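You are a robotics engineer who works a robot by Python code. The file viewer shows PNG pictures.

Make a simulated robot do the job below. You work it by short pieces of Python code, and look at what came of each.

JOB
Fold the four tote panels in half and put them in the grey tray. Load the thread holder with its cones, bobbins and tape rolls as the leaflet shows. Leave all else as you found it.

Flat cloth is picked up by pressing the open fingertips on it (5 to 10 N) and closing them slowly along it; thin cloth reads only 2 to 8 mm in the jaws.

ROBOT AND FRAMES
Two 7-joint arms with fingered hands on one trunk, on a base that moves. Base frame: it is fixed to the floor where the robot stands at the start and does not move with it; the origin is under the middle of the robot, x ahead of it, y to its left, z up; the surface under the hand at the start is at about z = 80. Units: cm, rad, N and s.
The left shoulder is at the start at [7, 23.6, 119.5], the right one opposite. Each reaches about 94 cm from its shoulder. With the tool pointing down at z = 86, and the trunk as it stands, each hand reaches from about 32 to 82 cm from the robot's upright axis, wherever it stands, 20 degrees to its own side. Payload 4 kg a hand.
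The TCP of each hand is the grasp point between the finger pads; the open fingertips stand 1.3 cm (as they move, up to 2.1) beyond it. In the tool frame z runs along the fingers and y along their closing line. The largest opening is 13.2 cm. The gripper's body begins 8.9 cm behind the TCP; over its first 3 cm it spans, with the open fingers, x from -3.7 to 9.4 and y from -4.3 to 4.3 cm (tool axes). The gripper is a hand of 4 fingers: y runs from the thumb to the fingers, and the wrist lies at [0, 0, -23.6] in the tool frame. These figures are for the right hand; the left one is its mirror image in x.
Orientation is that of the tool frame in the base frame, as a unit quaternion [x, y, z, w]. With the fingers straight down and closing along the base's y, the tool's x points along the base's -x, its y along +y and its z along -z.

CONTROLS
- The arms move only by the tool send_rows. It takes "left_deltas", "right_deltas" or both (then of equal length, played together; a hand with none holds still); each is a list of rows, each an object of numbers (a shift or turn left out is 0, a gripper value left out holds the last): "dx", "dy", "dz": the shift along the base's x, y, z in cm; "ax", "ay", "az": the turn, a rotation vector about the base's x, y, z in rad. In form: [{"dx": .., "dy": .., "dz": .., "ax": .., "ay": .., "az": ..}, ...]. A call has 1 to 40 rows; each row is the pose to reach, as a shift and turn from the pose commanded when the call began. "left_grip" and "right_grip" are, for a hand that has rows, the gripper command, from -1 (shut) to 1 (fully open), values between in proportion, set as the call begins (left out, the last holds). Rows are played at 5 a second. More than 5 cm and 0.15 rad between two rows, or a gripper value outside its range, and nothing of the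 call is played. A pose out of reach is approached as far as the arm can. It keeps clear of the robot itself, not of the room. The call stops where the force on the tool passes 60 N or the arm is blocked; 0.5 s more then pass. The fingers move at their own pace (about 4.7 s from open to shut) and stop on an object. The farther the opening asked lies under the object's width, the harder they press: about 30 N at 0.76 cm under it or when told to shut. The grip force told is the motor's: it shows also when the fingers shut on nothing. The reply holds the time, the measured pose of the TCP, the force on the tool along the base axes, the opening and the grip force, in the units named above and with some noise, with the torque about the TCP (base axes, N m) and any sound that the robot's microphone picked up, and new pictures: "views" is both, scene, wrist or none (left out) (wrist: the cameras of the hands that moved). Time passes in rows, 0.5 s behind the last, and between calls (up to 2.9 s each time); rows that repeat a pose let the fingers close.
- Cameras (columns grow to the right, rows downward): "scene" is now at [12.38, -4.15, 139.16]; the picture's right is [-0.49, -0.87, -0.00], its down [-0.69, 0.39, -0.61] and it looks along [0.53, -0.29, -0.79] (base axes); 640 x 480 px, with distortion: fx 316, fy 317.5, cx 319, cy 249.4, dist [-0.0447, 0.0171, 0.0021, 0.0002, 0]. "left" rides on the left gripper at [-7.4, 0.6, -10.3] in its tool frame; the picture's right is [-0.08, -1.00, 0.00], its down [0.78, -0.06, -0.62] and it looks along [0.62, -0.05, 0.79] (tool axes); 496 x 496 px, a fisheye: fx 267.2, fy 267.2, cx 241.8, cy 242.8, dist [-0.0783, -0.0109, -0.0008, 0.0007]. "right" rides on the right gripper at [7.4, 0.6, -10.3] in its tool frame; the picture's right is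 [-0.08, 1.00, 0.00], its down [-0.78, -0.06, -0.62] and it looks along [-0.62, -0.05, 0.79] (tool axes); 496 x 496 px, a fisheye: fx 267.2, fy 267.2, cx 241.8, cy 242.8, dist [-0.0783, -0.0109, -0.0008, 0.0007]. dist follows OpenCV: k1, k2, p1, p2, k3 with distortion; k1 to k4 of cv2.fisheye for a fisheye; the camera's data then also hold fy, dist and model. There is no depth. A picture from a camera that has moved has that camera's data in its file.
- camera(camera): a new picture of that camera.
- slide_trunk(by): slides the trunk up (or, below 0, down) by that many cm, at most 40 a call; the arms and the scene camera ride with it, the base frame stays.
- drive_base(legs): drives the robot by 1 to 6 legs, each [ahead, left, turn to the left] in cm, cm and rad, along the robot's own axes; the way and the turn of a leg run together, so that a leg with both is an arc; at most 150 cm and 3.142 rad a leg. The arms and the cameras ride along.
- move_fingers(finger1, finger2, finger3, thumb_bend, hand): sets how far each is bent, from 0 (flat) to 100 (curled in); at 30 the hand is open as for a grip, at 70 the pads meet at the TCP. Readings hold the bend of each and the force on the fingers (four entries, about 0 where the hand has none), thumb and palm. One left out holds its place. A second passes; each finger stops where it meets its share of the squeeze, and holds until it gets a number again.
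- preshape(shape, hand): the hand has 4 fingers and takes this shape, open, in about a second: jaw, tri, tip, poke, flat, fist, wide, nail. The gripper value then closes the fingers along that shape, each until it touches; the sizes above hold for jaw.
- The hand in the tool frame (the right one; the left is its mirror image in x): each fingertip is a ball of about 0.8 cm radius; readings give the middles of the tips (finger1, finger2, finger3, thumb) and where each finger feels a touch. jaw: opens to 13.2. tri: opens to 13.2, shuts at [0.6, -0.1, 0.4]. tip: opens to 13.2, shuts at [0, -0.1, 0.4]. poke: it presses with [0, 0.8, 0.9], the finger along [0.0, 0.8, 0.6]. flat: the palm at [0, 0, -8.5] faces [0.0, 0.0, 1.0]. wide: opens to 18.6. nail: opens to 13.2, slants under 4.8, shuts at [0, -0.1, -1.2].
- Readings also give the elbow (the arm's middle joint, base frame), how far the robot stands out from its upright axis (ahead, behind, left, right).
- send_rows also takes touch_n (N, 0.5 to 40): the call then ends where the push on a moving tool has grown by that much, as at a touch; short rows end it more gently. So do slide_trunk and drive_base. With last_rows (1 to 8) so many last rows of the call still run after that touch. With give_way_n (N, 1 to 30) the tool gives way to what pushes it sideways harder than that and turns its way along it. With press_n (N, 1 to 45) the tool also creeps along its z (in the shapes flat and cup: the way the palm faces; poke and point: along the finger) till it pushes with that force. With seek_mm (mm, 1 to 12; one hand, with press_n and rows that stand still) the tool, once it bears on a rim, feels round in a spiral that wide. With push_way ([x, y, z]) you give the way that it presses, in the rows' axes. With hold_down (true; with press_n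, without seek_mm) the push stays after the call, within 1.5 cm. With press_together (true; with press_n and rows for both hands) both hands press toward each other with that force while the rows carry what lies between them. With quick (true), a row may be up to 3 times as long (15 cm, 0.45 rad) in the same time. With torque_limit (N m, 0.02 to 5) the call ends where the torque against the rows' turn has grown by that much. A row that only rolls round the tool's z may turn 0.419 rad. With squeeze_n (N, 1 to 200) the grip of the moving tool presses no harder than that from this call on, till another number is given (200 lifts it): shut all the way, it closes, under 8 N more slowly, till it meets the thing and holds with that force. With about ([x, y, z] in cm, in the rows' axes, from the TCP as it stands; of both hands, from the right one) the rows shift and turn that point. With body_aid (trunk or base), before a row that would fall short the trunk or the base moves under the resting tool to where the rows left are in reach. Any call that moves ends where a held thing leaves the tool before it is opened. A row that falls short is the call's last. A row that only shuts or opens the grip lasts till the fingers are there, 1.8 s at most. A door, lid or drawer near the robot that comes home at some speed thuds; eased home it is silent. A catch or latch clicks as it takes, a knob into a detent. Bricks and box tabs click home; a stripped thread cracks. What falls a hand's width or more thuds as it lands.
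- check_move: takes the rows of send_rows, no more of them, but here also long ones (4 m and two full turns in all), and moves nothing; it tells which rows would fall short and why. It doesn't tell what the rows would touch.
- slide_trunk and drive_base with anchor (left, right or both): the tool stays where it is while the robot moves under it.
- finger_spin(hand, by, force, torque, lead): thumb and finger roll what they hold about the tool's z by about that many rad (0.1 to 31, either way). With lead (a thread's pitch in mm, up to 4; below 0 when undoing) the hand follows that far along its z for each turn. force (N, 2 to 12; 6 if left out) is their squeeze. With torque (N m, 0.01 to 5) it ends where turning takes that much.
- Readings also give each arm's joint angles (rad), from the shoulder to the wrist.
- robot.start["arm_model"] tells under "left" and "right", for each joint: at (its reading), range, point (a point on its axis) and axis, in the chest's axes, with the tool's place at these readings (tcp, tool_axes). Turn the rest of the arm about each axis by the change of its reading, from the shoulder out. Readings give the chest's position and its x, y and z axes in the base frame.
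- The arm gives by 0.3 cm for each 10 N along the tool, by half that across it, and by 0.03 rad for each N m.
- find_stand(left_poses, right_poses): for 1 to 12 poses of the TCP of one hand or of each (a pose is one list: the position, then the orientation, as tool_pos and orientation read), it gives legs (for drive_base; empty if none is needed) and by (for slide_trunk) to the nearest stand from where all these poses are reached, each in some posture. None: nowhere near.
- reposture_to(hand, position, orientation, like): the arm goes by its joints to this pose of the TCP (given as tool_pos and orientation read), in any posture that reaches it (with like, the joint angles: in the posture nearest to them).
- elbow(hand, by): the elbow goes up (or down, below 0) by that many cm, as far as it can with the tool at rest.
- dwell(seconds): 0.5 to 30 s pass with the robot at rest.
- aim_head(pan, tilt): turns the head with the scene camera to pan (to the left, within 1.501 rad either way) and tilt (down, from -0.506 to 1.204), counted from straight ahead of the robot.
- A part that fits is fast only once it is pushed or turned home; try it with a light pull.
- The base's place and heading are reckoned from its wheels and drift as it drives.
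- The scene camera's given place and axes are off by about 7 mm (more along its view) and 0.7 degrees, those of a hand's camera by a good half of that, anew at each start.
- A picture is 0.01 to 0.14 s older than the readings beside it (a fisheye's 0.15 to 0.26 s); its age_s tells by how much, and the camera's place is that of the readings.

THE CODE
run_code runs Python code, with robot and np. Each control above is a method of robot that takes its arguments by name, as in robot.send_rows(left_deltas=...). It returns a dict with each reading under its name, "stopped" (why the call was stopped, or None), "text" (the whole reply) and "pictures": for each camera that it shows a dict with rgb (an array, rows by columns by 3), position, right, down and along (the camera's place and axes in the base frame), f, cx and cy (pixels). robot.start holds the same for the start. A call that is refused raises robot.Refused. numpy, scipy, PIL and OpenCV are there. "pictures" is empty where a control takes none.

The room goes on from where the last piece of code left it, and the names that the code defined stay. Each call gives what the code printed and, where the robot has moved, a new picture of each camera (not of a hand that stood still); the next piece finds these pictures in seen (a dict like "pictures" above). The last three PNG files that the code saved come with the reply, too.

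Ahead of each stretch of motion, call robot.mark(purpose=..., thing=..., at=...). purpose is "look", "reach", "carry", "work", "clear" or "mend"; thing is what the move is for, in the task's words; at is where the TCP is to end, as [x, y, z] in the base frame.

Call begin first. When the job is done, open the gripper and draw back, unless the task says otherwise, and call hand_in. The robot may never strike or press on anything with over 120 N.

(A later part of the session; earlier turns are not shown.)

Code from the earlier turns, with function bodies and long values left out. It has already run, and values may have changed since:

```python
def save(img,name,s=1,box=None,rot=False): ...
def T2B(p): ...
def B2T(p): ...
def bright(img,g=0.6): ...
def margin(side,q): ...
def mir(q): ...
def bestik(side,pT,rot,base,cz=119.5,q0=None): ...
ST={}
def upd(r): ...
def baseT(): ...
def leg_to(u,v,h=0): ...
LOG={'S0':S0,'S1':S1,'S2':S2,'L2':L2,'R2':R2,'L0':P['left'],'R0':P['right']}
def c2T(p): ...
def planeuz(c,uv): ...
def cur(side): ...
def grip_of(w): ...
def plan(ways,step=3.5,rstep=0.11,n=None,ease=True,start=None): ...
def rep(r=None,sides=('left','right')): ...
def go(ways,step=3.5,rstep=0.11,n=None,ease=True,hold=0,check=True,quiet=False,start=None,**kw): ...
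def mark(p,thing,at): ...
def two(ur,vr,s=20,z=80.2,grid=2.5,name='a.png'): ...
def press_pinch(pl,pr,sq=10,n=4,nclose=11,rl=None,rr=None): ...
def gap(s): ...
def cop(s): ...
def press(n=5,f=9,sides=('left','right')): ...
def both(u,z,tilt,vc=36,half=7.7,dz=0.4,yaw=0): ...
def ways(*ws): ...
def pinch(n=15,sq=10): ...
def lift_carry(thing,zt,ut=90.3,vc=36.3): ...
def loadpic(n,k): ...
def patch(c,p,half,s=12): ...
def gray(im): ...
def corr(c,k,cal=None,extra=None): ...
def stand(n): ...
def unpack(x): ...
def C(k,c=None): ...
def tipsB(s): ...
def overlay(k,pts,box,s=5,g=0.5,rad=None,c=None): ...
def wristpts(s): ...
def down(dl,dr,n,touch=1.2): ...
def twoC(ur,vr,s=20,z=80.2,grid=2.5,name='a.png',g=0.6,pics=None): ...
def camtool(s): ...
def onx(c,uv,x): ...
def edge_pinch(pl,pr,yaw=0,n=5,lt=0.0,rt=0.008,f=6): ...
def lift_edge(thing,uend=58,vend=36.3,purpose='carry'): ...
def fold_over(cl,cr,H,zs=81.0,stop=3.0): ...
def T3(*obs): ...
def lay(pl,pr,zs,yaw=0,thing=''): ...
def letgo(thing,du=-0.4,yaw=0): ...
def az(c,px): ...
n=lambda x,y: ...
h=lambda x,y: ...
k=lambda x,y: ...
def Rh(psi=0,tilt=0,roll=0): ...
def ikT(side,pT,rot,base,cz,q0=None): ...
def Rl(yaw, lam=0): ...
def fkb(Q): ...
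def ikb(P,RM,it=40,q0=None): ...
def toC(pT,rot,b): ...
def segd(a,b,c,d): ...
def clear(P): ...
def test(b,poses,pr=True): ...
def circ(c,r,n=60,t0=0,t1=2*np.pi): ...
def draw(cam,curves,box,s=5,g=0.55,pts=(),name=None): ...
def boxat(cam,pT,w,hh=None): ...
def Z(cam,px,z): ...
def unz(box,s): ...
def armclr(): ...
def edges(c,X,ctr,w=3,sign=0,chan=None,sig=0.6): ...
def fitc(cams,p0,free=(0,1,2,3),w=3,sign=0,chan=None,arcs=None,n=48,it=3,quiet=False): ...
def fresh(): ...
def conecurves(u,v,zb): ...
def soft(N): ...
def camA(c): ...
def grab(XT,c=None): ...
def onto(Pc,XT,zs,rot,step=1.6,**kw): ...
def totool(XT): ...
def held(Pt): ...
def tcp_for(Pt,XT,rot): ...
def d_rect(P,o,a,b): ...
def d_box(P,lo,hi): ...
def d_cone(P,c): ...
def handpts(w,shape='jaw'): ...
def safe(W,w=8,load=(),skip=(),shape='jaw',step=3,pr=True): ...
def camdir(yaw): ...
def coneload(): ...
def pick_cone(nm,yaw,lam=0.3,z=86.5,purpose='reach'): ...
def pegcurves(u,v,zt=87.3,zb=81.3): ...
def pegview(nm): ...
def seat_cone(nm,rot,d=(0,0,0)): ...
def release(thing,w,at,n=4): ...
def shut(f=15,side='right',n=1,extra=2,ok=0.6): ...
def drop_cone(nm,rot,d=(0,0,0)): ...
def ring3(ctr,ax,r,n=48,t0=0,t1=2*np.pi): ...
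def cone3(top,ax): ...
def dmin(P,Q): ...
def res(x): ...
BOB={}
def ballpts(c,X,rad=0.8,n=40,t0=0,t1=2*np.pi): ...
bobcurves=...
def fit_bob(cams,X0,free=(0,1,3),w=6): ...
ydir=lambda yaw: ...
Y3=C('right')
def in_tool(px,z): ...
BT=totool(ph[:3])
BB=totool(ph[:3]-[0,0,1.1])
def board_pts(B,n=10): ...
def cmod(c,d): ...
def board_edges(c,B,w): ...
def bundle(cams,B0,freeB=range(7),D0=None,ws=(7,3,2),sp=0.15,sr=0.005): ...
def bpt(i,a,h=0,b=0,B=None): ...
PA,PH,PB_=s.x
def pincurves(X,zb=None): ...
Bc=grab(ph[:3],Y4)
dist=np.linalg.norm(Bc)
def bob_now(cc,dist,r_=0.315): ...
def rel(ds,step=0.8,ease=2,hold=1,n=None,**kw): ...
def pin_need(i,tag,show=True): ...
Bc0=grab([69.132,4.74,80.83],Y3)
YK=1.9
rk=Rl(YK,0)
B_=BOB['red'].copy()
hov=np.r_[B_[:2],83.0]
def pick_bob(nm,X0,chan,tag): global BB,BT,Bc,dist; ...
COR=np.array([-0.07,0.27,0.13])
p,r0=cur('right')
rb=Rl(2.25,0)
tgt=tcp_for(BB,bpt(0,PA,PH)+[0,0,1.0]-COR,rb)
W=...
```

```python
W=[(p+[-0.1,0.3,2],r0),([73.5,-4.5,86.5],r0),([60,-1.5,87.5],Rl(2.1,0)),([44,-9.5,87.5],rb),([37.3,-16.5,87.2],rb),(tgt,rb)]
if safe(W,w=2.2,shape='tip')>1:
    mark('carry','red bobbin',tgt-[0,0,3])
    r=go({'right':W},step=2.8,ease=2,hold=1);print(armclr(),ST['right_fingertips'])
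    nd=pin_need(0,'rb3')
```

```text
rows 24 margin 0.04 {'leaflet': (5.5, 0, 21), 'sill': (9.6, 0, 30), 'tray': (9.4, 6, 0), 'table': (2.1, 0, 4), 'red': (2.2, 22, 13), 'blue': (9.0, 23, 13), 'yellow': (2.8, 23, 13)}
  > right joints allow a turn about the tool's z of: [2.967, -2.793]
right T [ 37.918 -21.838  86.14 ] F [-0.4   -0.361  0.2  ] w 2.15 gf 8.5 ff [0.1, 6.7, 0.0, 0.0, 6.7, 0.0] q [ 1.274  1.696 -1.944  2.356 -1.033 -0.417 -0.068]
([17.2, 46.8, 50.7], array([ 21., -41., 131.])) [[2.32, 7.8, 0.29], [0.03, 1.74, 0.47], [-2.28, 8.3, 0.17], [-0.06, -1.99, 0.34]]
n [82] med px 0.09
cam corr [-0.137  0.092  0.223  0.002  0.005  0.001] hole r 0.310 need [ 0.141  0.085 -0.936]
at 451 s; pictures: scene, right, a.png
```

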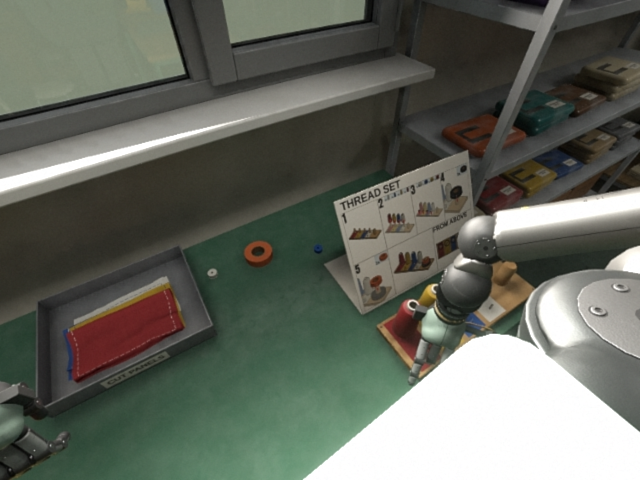

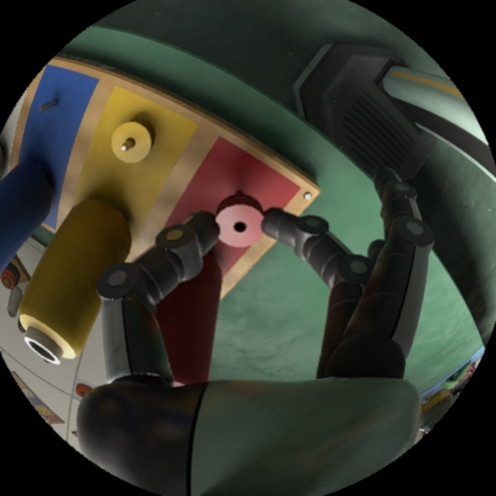

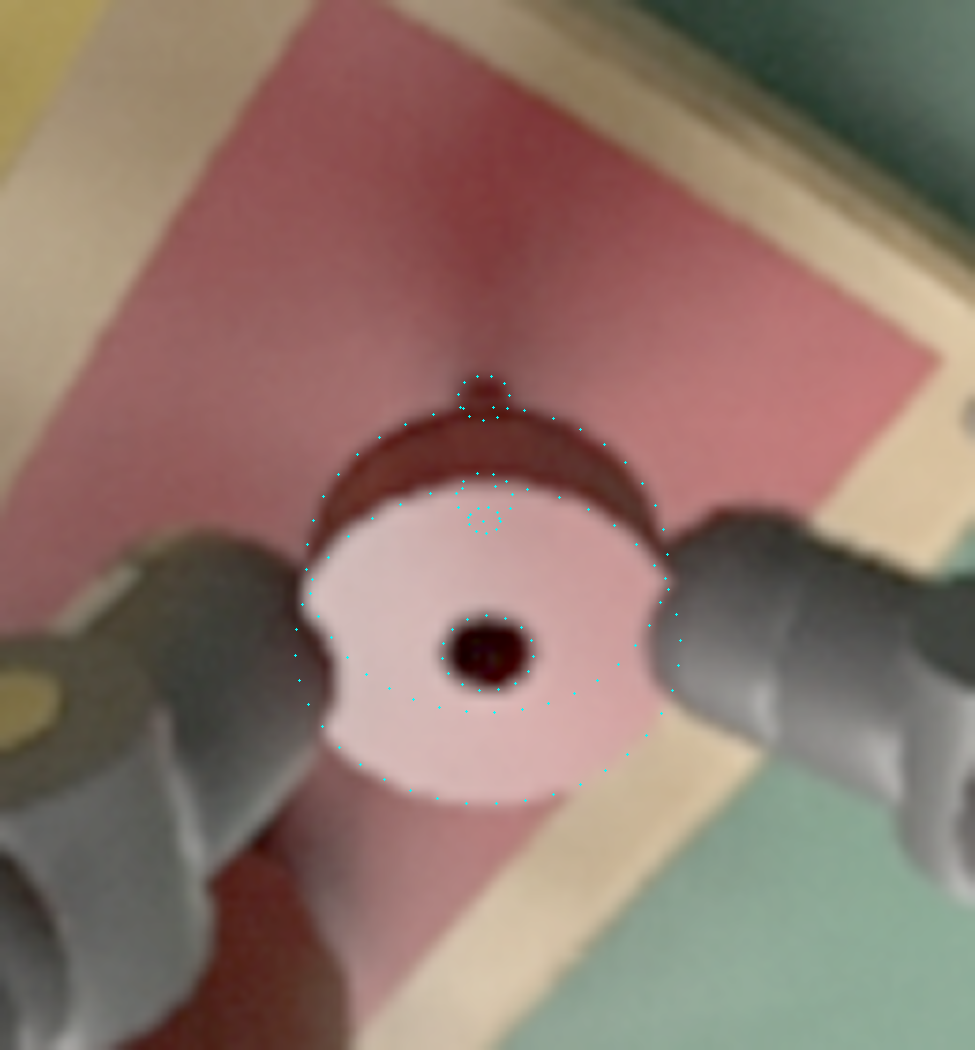

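```python
def seat_bob(i,nd,tag):
    r=rel([nd+[0,0,0.3]],n=4,ease=2,hold=1,quiet=True)
    nd=pin_need(i,tag+'a',show=False)
    if np.linalg.norm(nd[:2])>0.16:
        pin_need(i,tag+'a');return nd
    z0=cur('right')[0][2]
    r=rel([nd*[1,1,0]+[0,0,-0.15],nd+[0,0,-0.5],nd+[0,0,-2.3]],step=0.3,ease=False,hold=0,touch_n=2);print('sank',cur('right')[0][2]-z0-nd[2])
    return pin_need(i,tag+'b')
nd=seat_bob(0,nd,'rb4')
```

```text
n [75] med px 0.05
cam corr [-0.063  0.144  0.177  0.003  0.005  0.002] hole r 0.309 need [-0.012 -0.059 -0.271]
STOPPED: stopped in row 9 (right hand): the force on the tool changed by as much as was asked; the commanded pose now lies on the row's line, as far along as the tool got
  > right joints allow a turn about the tool's z of: [2.967, -2.793]
  > stopped in row 9 (right hand): the force on the tool changed by as much as was asked; the commanded pose now lies on the row's line, as far along as the tool got
right T [ 38.028 -21.819  83.36 ] F [-0.459 -0.489  0.5  ] w 2.17 gf 8.3 ff [0.1, 7.3, 0.0, 0.0, 7.5, 0.1] q [ 1.218  1.639 -1.988  2.292 -0.925 -0.45  -0.11 ]
sank -1.8690087961468635
n [61] med px 0.06
cam corr [-0.078  0.197  0.136 -0.     0.005  0.001] hole r 0.351 need [-0.054 -0.069  1.877]
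at 455 s; pictures: scene, right, a.png
```

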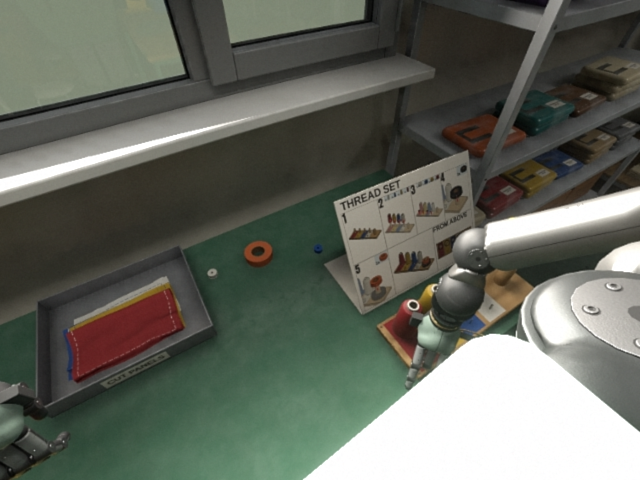

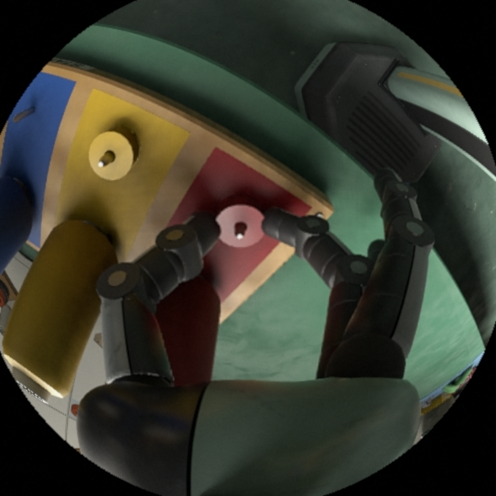

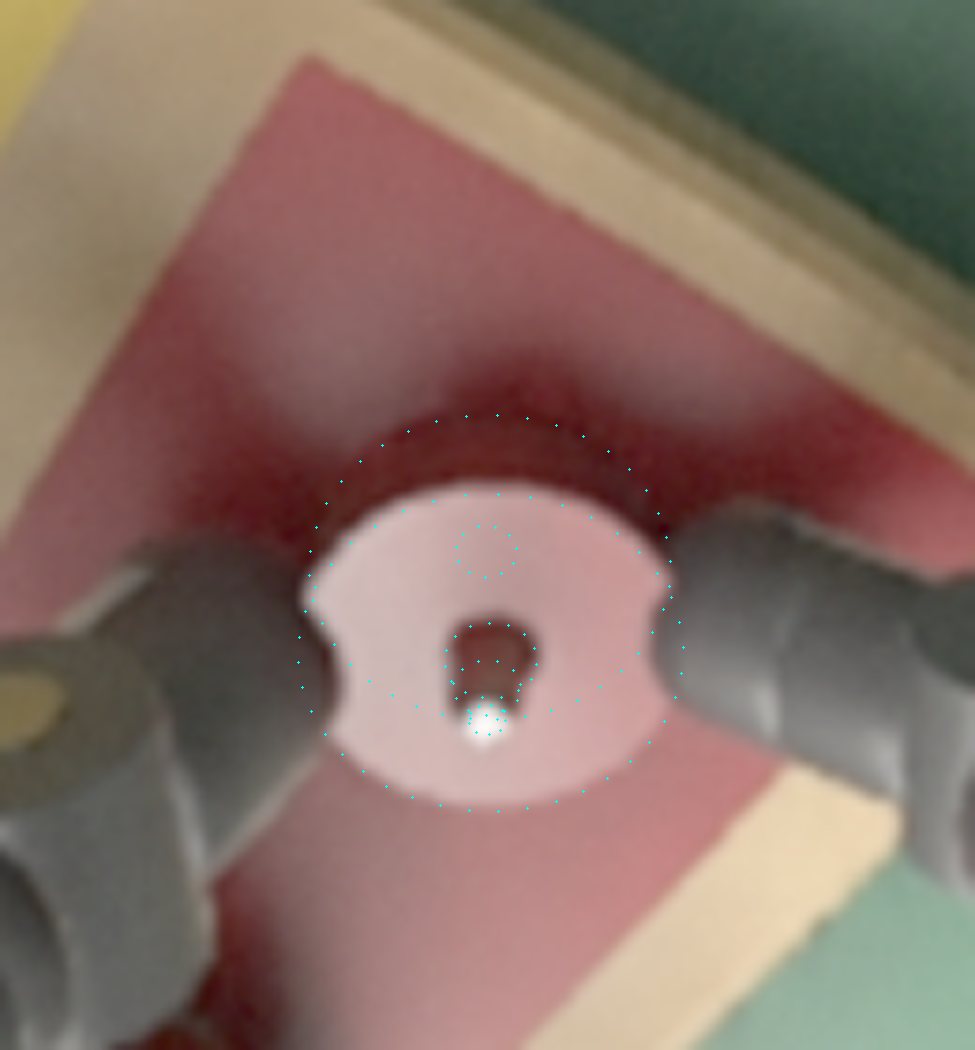

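```python
RB1=C('right',LOG['rb1']);X=Z(RB1,(136,215),80.9);pb=fitc([RB1],np.r_[X,0.31],sign=1,w=3,free=(0,1,3));print('prop foot',Z(RB1,(57,103),80.2),'flap corner',Z(RB1,(174,122),80.2))
save(bright(LOG['rb1'],0.45),'c.png',4,(0,0,240,180))
p,r0=cur('right');YK=1.75;rk=Rl(YK,0);B_=pb[:3].copy();hov=np.r_[B_[:2]+0.2*camdir(YK)[:2],83.0]
W=[(p+[-0.1,0,2.5],r0),(p+[-0.4,4,4.3],r0),([44,-9.5,88],r0),([60,-0.5,88],Rl(2.05,0)),([74.5,-4,87],Rl(1.8,0)),([78.8,-13,85.5],rk),(hov,rk)]
if safe(W,w=4.2,shape='tip')>1:
    mark('clear','red bobbin',p+[-0.4,4,4.3]);r=upd(robot.send_rows(right_deltas=[{}],right_grip=grip_of(4.1)));print(ST['right_width'],ST['right_finger forces'])
    mark('reach','blue bobbin',np.r_[B_[:2],81.7])
    r=go({'right':W},step=3.0,ease=2,hold=1);print(armclr(),ST['right_fingertips'])
    fresh();LOG['bb1']=seen['right'];draw('right',bobcurves(B_),(165,140,325,300),6,name='a.png');save(bright(seen['scene'],0.7),'b.png',7,(380,240,530,380))
```

```text
fit [ 79.362 -17.937  80.9     0.321] med res px 0.05
prop foot [ 72.738 -24.527  80.2  ] flap corner [ 73.618 -16.44   80.2  ]
rows 27 margin 0.05 {'leaflet': (6.0, 26, 28), 'sill': (8.5, 25, 30), 'tray': (8.4, 16, 0), 'table': (1.7, 26, 4), 'red': (1.6, 3, 12), 'blue': (8.7, 0, 13), 'yellow': (2.5, 0, 13)}
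4.18 [0.1, 0.0, 0.1, 0.0, 0.2, 0.0]
  > right joints allow a turn about the tool's z of: [3.316, -3.491]
right T [ 79.154 -17.973  83.02 ] F [-0.168 -0.701  0.4  ] w 4.18 gf 0.0 ff [0.1, 0.0, 0.1, 0.0, 0.0, 0.0] q [ 1.41   0.545 -1.986  0.749 -1.117  0.248  0.188]
([5.7, 8.2, 49.3], array([ 52., -19., 126.])) [[2.32, 10.15, -1.23], [0.12, 2.8, 0.48], [-2.23, 10.31, -1.16], [0.0, -3.0, 0.33]]
at 463 s; pictures: scene, right, c.png, a.png, b.png
```

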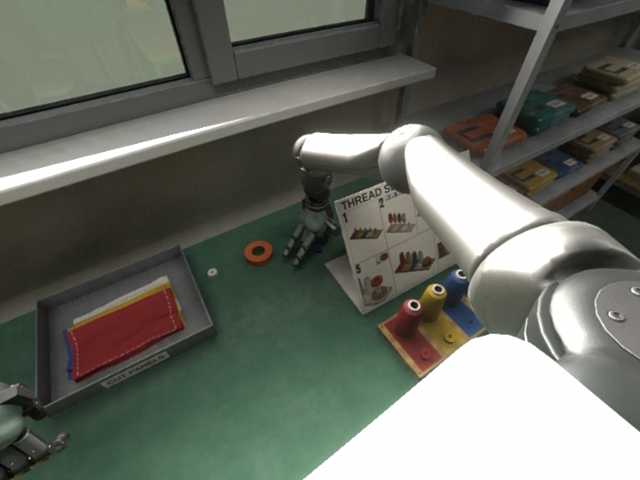

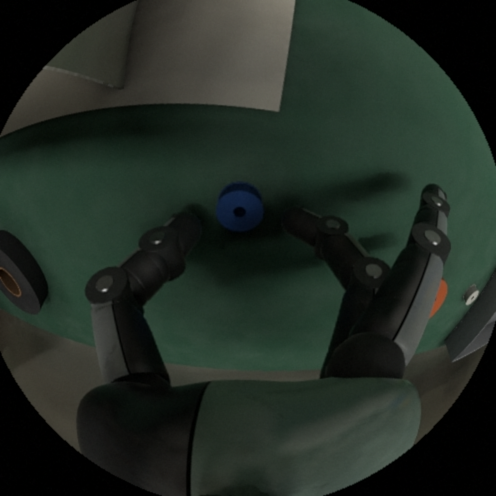

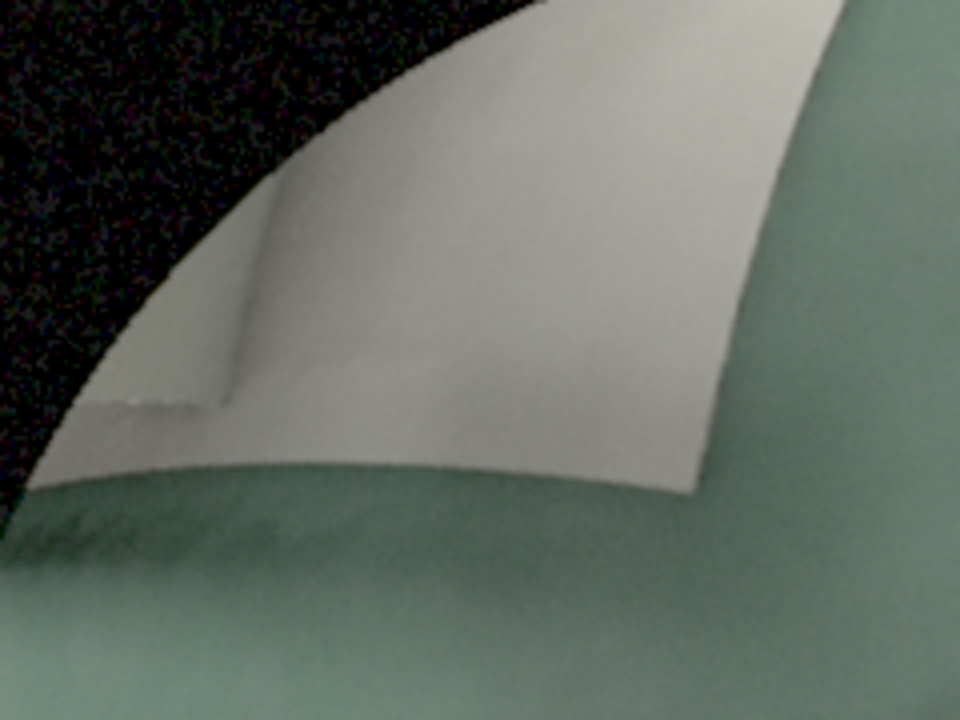

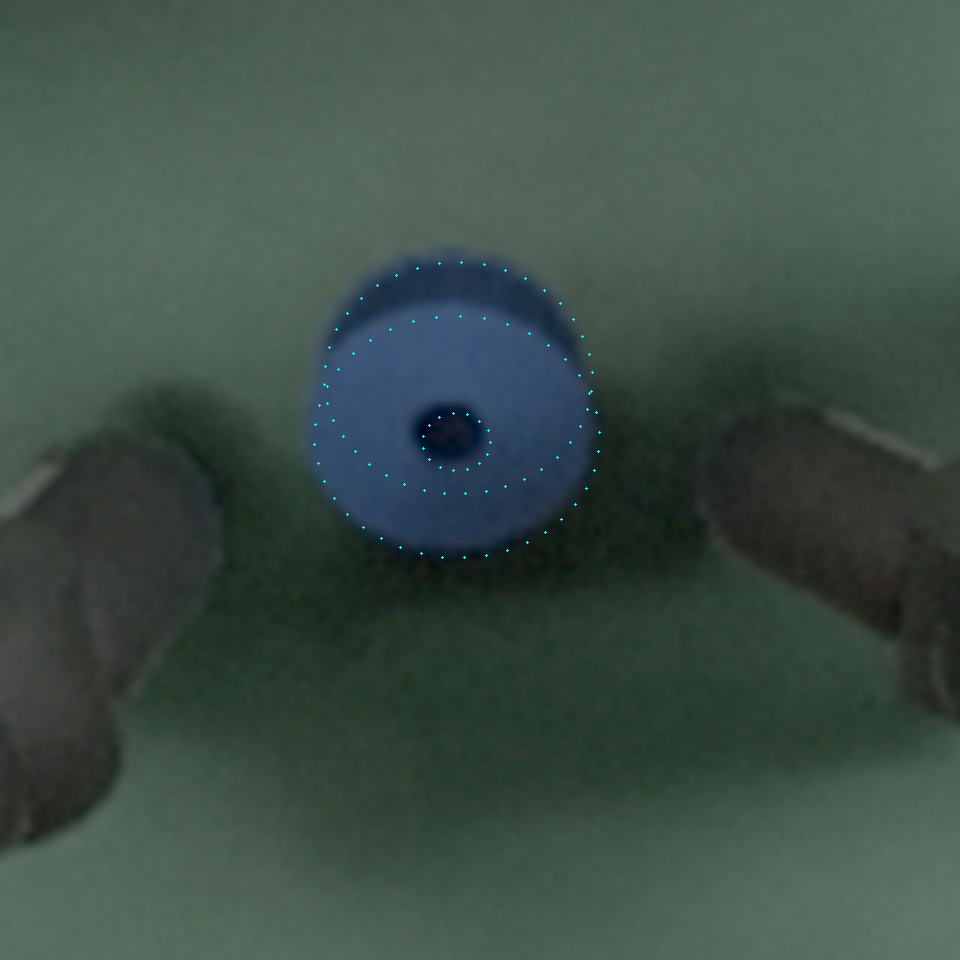

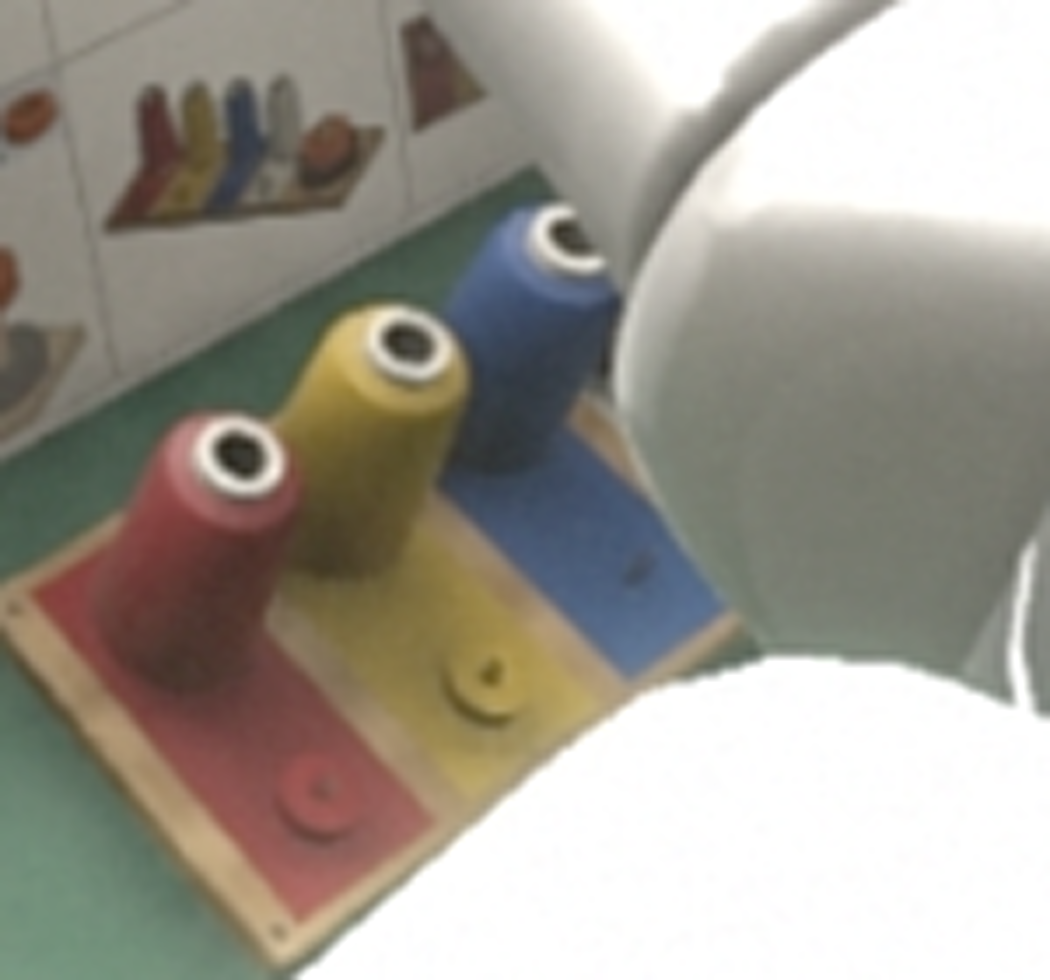

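```python
pick_bob('blue',np.r_[B_[:2]+[-0.1,-0.07],80.9],[0,-0.3,1],'bb2')
```

```text
fit [ 79.264 -18.031  80.9     0.328] med res px 0.08
fit [ 79.26  -18.03   80.9     1.307] med res px 0.09
by size [ 79.258 -18.032  80.909] by height [ 79.294 -18.029  80.85 ]
move [-0.076 -0.003 -1.276]
STOPPED: stopped in row 6 (right hand): the force on the tool changed by as much as was asked; the commanded pose now lies on the row's line, as far along as the tool got
  > right joints allow a turn about the tool's z of: [3.316, -3.491]
  > stopped in row 6 (right hand): the force on the tool changed by as much as was asked; the commanded pose now lies on the row's line, as far along as the tool got
right T [ 79.082 -17.979  81.74 ] F [-0.331 -0.548  0.6  ] w 4.23 gf 0.0 ff [0.0, 0.1, 0.1, 0.0, 0.0, 0.0] q [ 1.384  0.527 -1.99   0.712 -1.098  0.257  0.18 ]
  > right joints allow a turn about the tool's z of: [3.316, -3.491]
right T [ 79.107 -17.991  81.66 ] F [-0.202 -0.607  2.2  ] w 2.12 gf 8.1 ff [0.0, 7.0, 0.0, 0.0, 7.7, 0.0] q [ 1.382  0.524 -1.991  0.707 -1.096  0.257  0.178]
[[2.29, 8.25, 0.15], [-0.05, 1.63, 0.56], [-2.36, 8.11, 0.35], [0.04, -2.12, 0.36]] [None, [-0.11, 1.12, 0.47], None, [0.05, -1.42, 0.35]]
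in hand [-0.194 -0.747 13.487] 0.3297429934921321
at 468 s; pictures: scene, right, a.png
```

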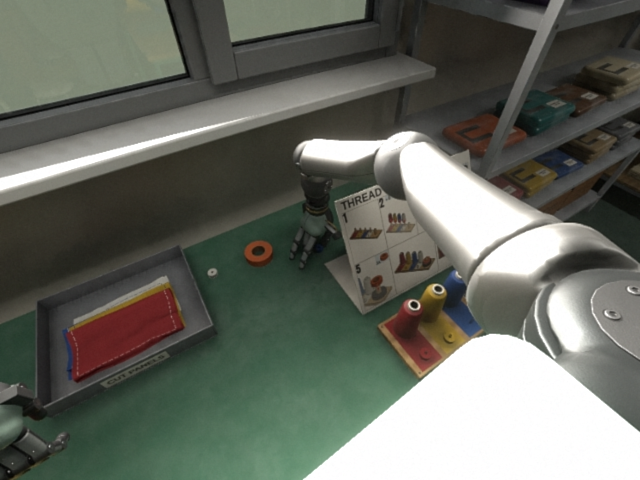

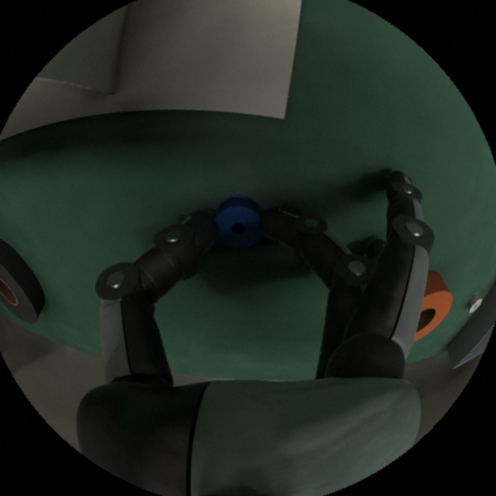

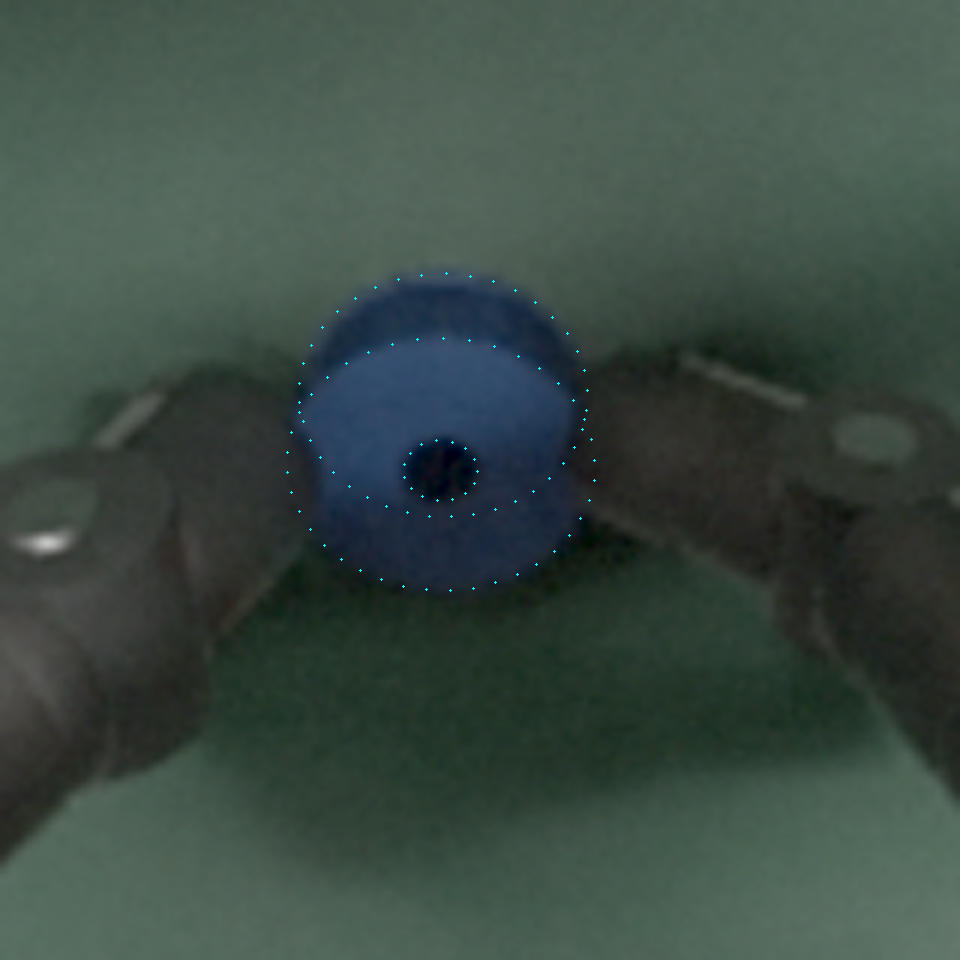

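```python
ct=camtool('right');ZT=camA(ct).T@np.array([0,0,1.]);ZC=float(Bc@ZT);print(ZT,ZC)
def bob_now(cc,dist=None,r_=0.315):
    X=B2T(cc['position']+camA(cc)@Bc);p_=fitc([cc],np.r_[X,r_],sign=1,w=4,free=(0,1,3),quiet=True)
    d=camA(cc).T@(T2B(p_[:3])-cc['position']);return B2T(cc['position']+camA(cc)@(d*ZC/(d@ZT))),p_[3]
Xh,_=bob_now(C('right'));BB=totool(Xh-[0,0,1.1])
p,r0=cur('right');rb=Rl(2.35,0);tgt=tcp_for(BB,bpt(2,PA,PH)+[0,0,1.0]-[-0.07,0.15,0.1],rb)
W=[(p+[-0.1,0.4,2],r0),([78,-10,86],r0),([73,-3.5,87],Rl(1.85,0)),([60,-1.5,87.5],Rl(2.1,0)),([44,-9.5,87.8],Rl(2.25,0)),([36.8,-19,87.8],Rl(2.3,0)),([37,-30,87.3],rb),(tgt,rb)]
if safe(W,w=2.2,shape='tip')>1:
    mark('carry','blue bobbin',tgt-[0,0,3])
    r=go({'right':W},step=3.0,ease=2,hold=1);print(armclr(),ST['right_fingertips'])
    nd=pin_need(2,'bb3');safe([(tgt-[0,0,3],rb)],w=4.2,shape='tip')
```

```text
[-0.001 -0.617  0.787] 11.114021789641786
rows 32 margin 0.03 {'leaflet': (5.7, 2, 17), 'sill': (8.2, 0, 30), 'tray': (8.9, 9, 0), 'table': (2.0, 0, 4), 'red': (2.3, 21, 12), 'blue': (1.9, 30, 13), 'white': (2.8, 31, 13), 'yellow': (2.8, 26, 12)}
  > right joints allow a turn about the tool's z of: [3.665, -2.269]
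right T [ 38.032 -36.929  86.22 ] F [-0.143 -0.479  0.6  ] w 2.09 gf 8.6 ff [0.0, 6.6, 0.1, 0.1, 6.8, 0.0] q [ 1.391  1.918 -1.953  2.012 -1.042 -0.164 -0.667]
([24.6, 48.3, 41.5], array([ 14., -40., 132.])) [[2.34, 8.12, 0.37], [-0.05, 1.63, 0.56], [-2.36, 8.11, 0.35], [0.04, -2.12, 0.36]]
n [99] med px 0.08
cam corr [-0.039  0.18   0.094  0.003  0.003  0.001] hole r 0.310 need [ 0.08  -0.092 -0.93 ]
rows 2 margin 0.49 {'leaflet': (11.8, 1, 12), 'table': (1.9, 1, 4), 'red': (10.1, 1, 19), 'blue': (2.1, 1, 13), 'white': (2.4, 1, 13), 'yellow': (4.4, 1, 19)}
at 475 s; pictures: scene, right, a.png
```

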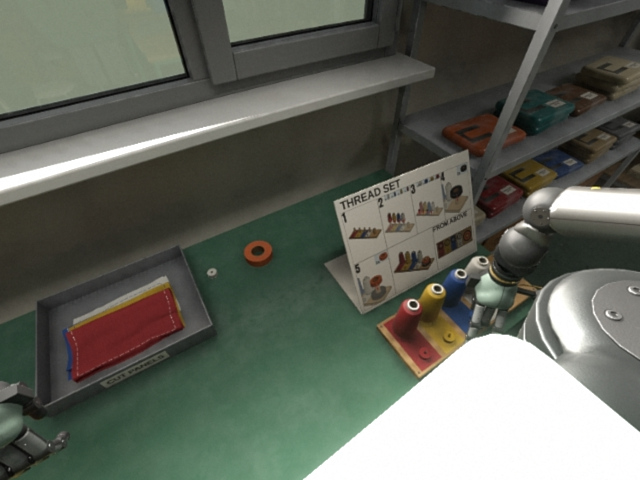

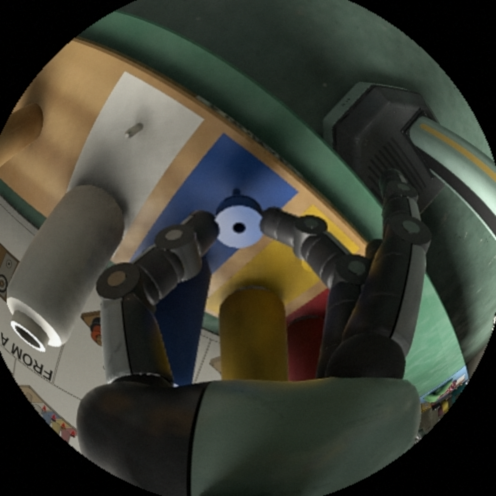

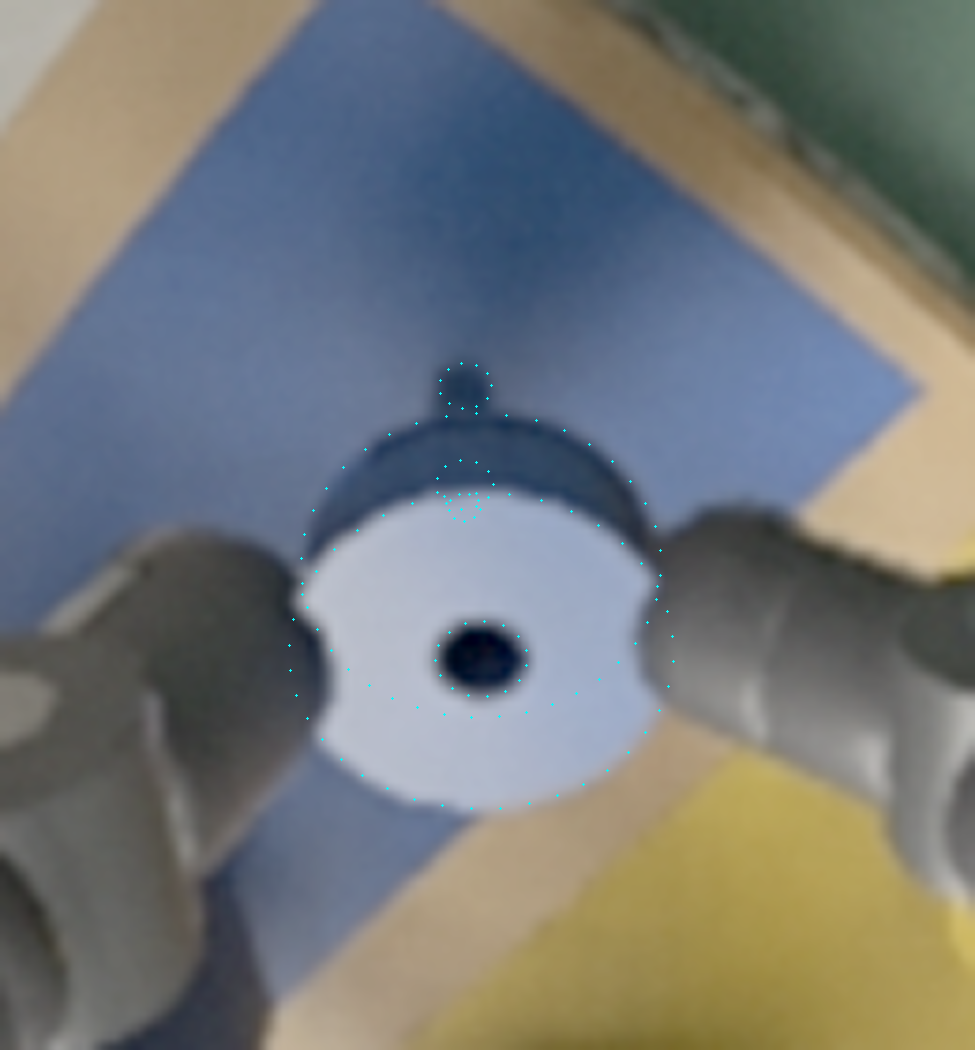

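```python
import inspect
print(nd)
nd=seat_bob(2,nd,'bb4')
print(nd)
```

```text
[ 0.08  -0.092 -0.93 ]
n [97] med px 0.09
cam corr [-0.017  0.225  0.172  0.002  0.004  0.001] hole r 0.311 need [-0.065 -0.032 -0.309]
STOPPED: stopped in row 9 (right hand): the force on the tool changed by as much as was asked; the commanded pose now lies on the row's line, as far along as the tool got
  > right joints allow a turn about the tool's z of: [3.665, -2.269]
  > stopped in row 9 (right hand): the force on the tool changed by as much as was asked; the commanded pose now lies on the row's line, as far along as the tool got
right T [ 38.134 -37.147  83.36 ] F [-0.494 -0.395  0.9  ] w 2.06 gf 7.7 ff [0.0, 6.7, 0.1, 0.0, 7.2, 0.0] q [ 1.36   1.861 -2.028  1.957 -0.93  -0.171 -0.681]
sank -1.8611599298265475
n [84] med px 0.11
cam corr [-0.037  0.216  0.096  0.001  0.003  0.002] hole r 0.327 need [-0.007  0.069  1.931]
[-0.007  0.069  1.931]
at 478 s; pictures: scene, right, a.png
```

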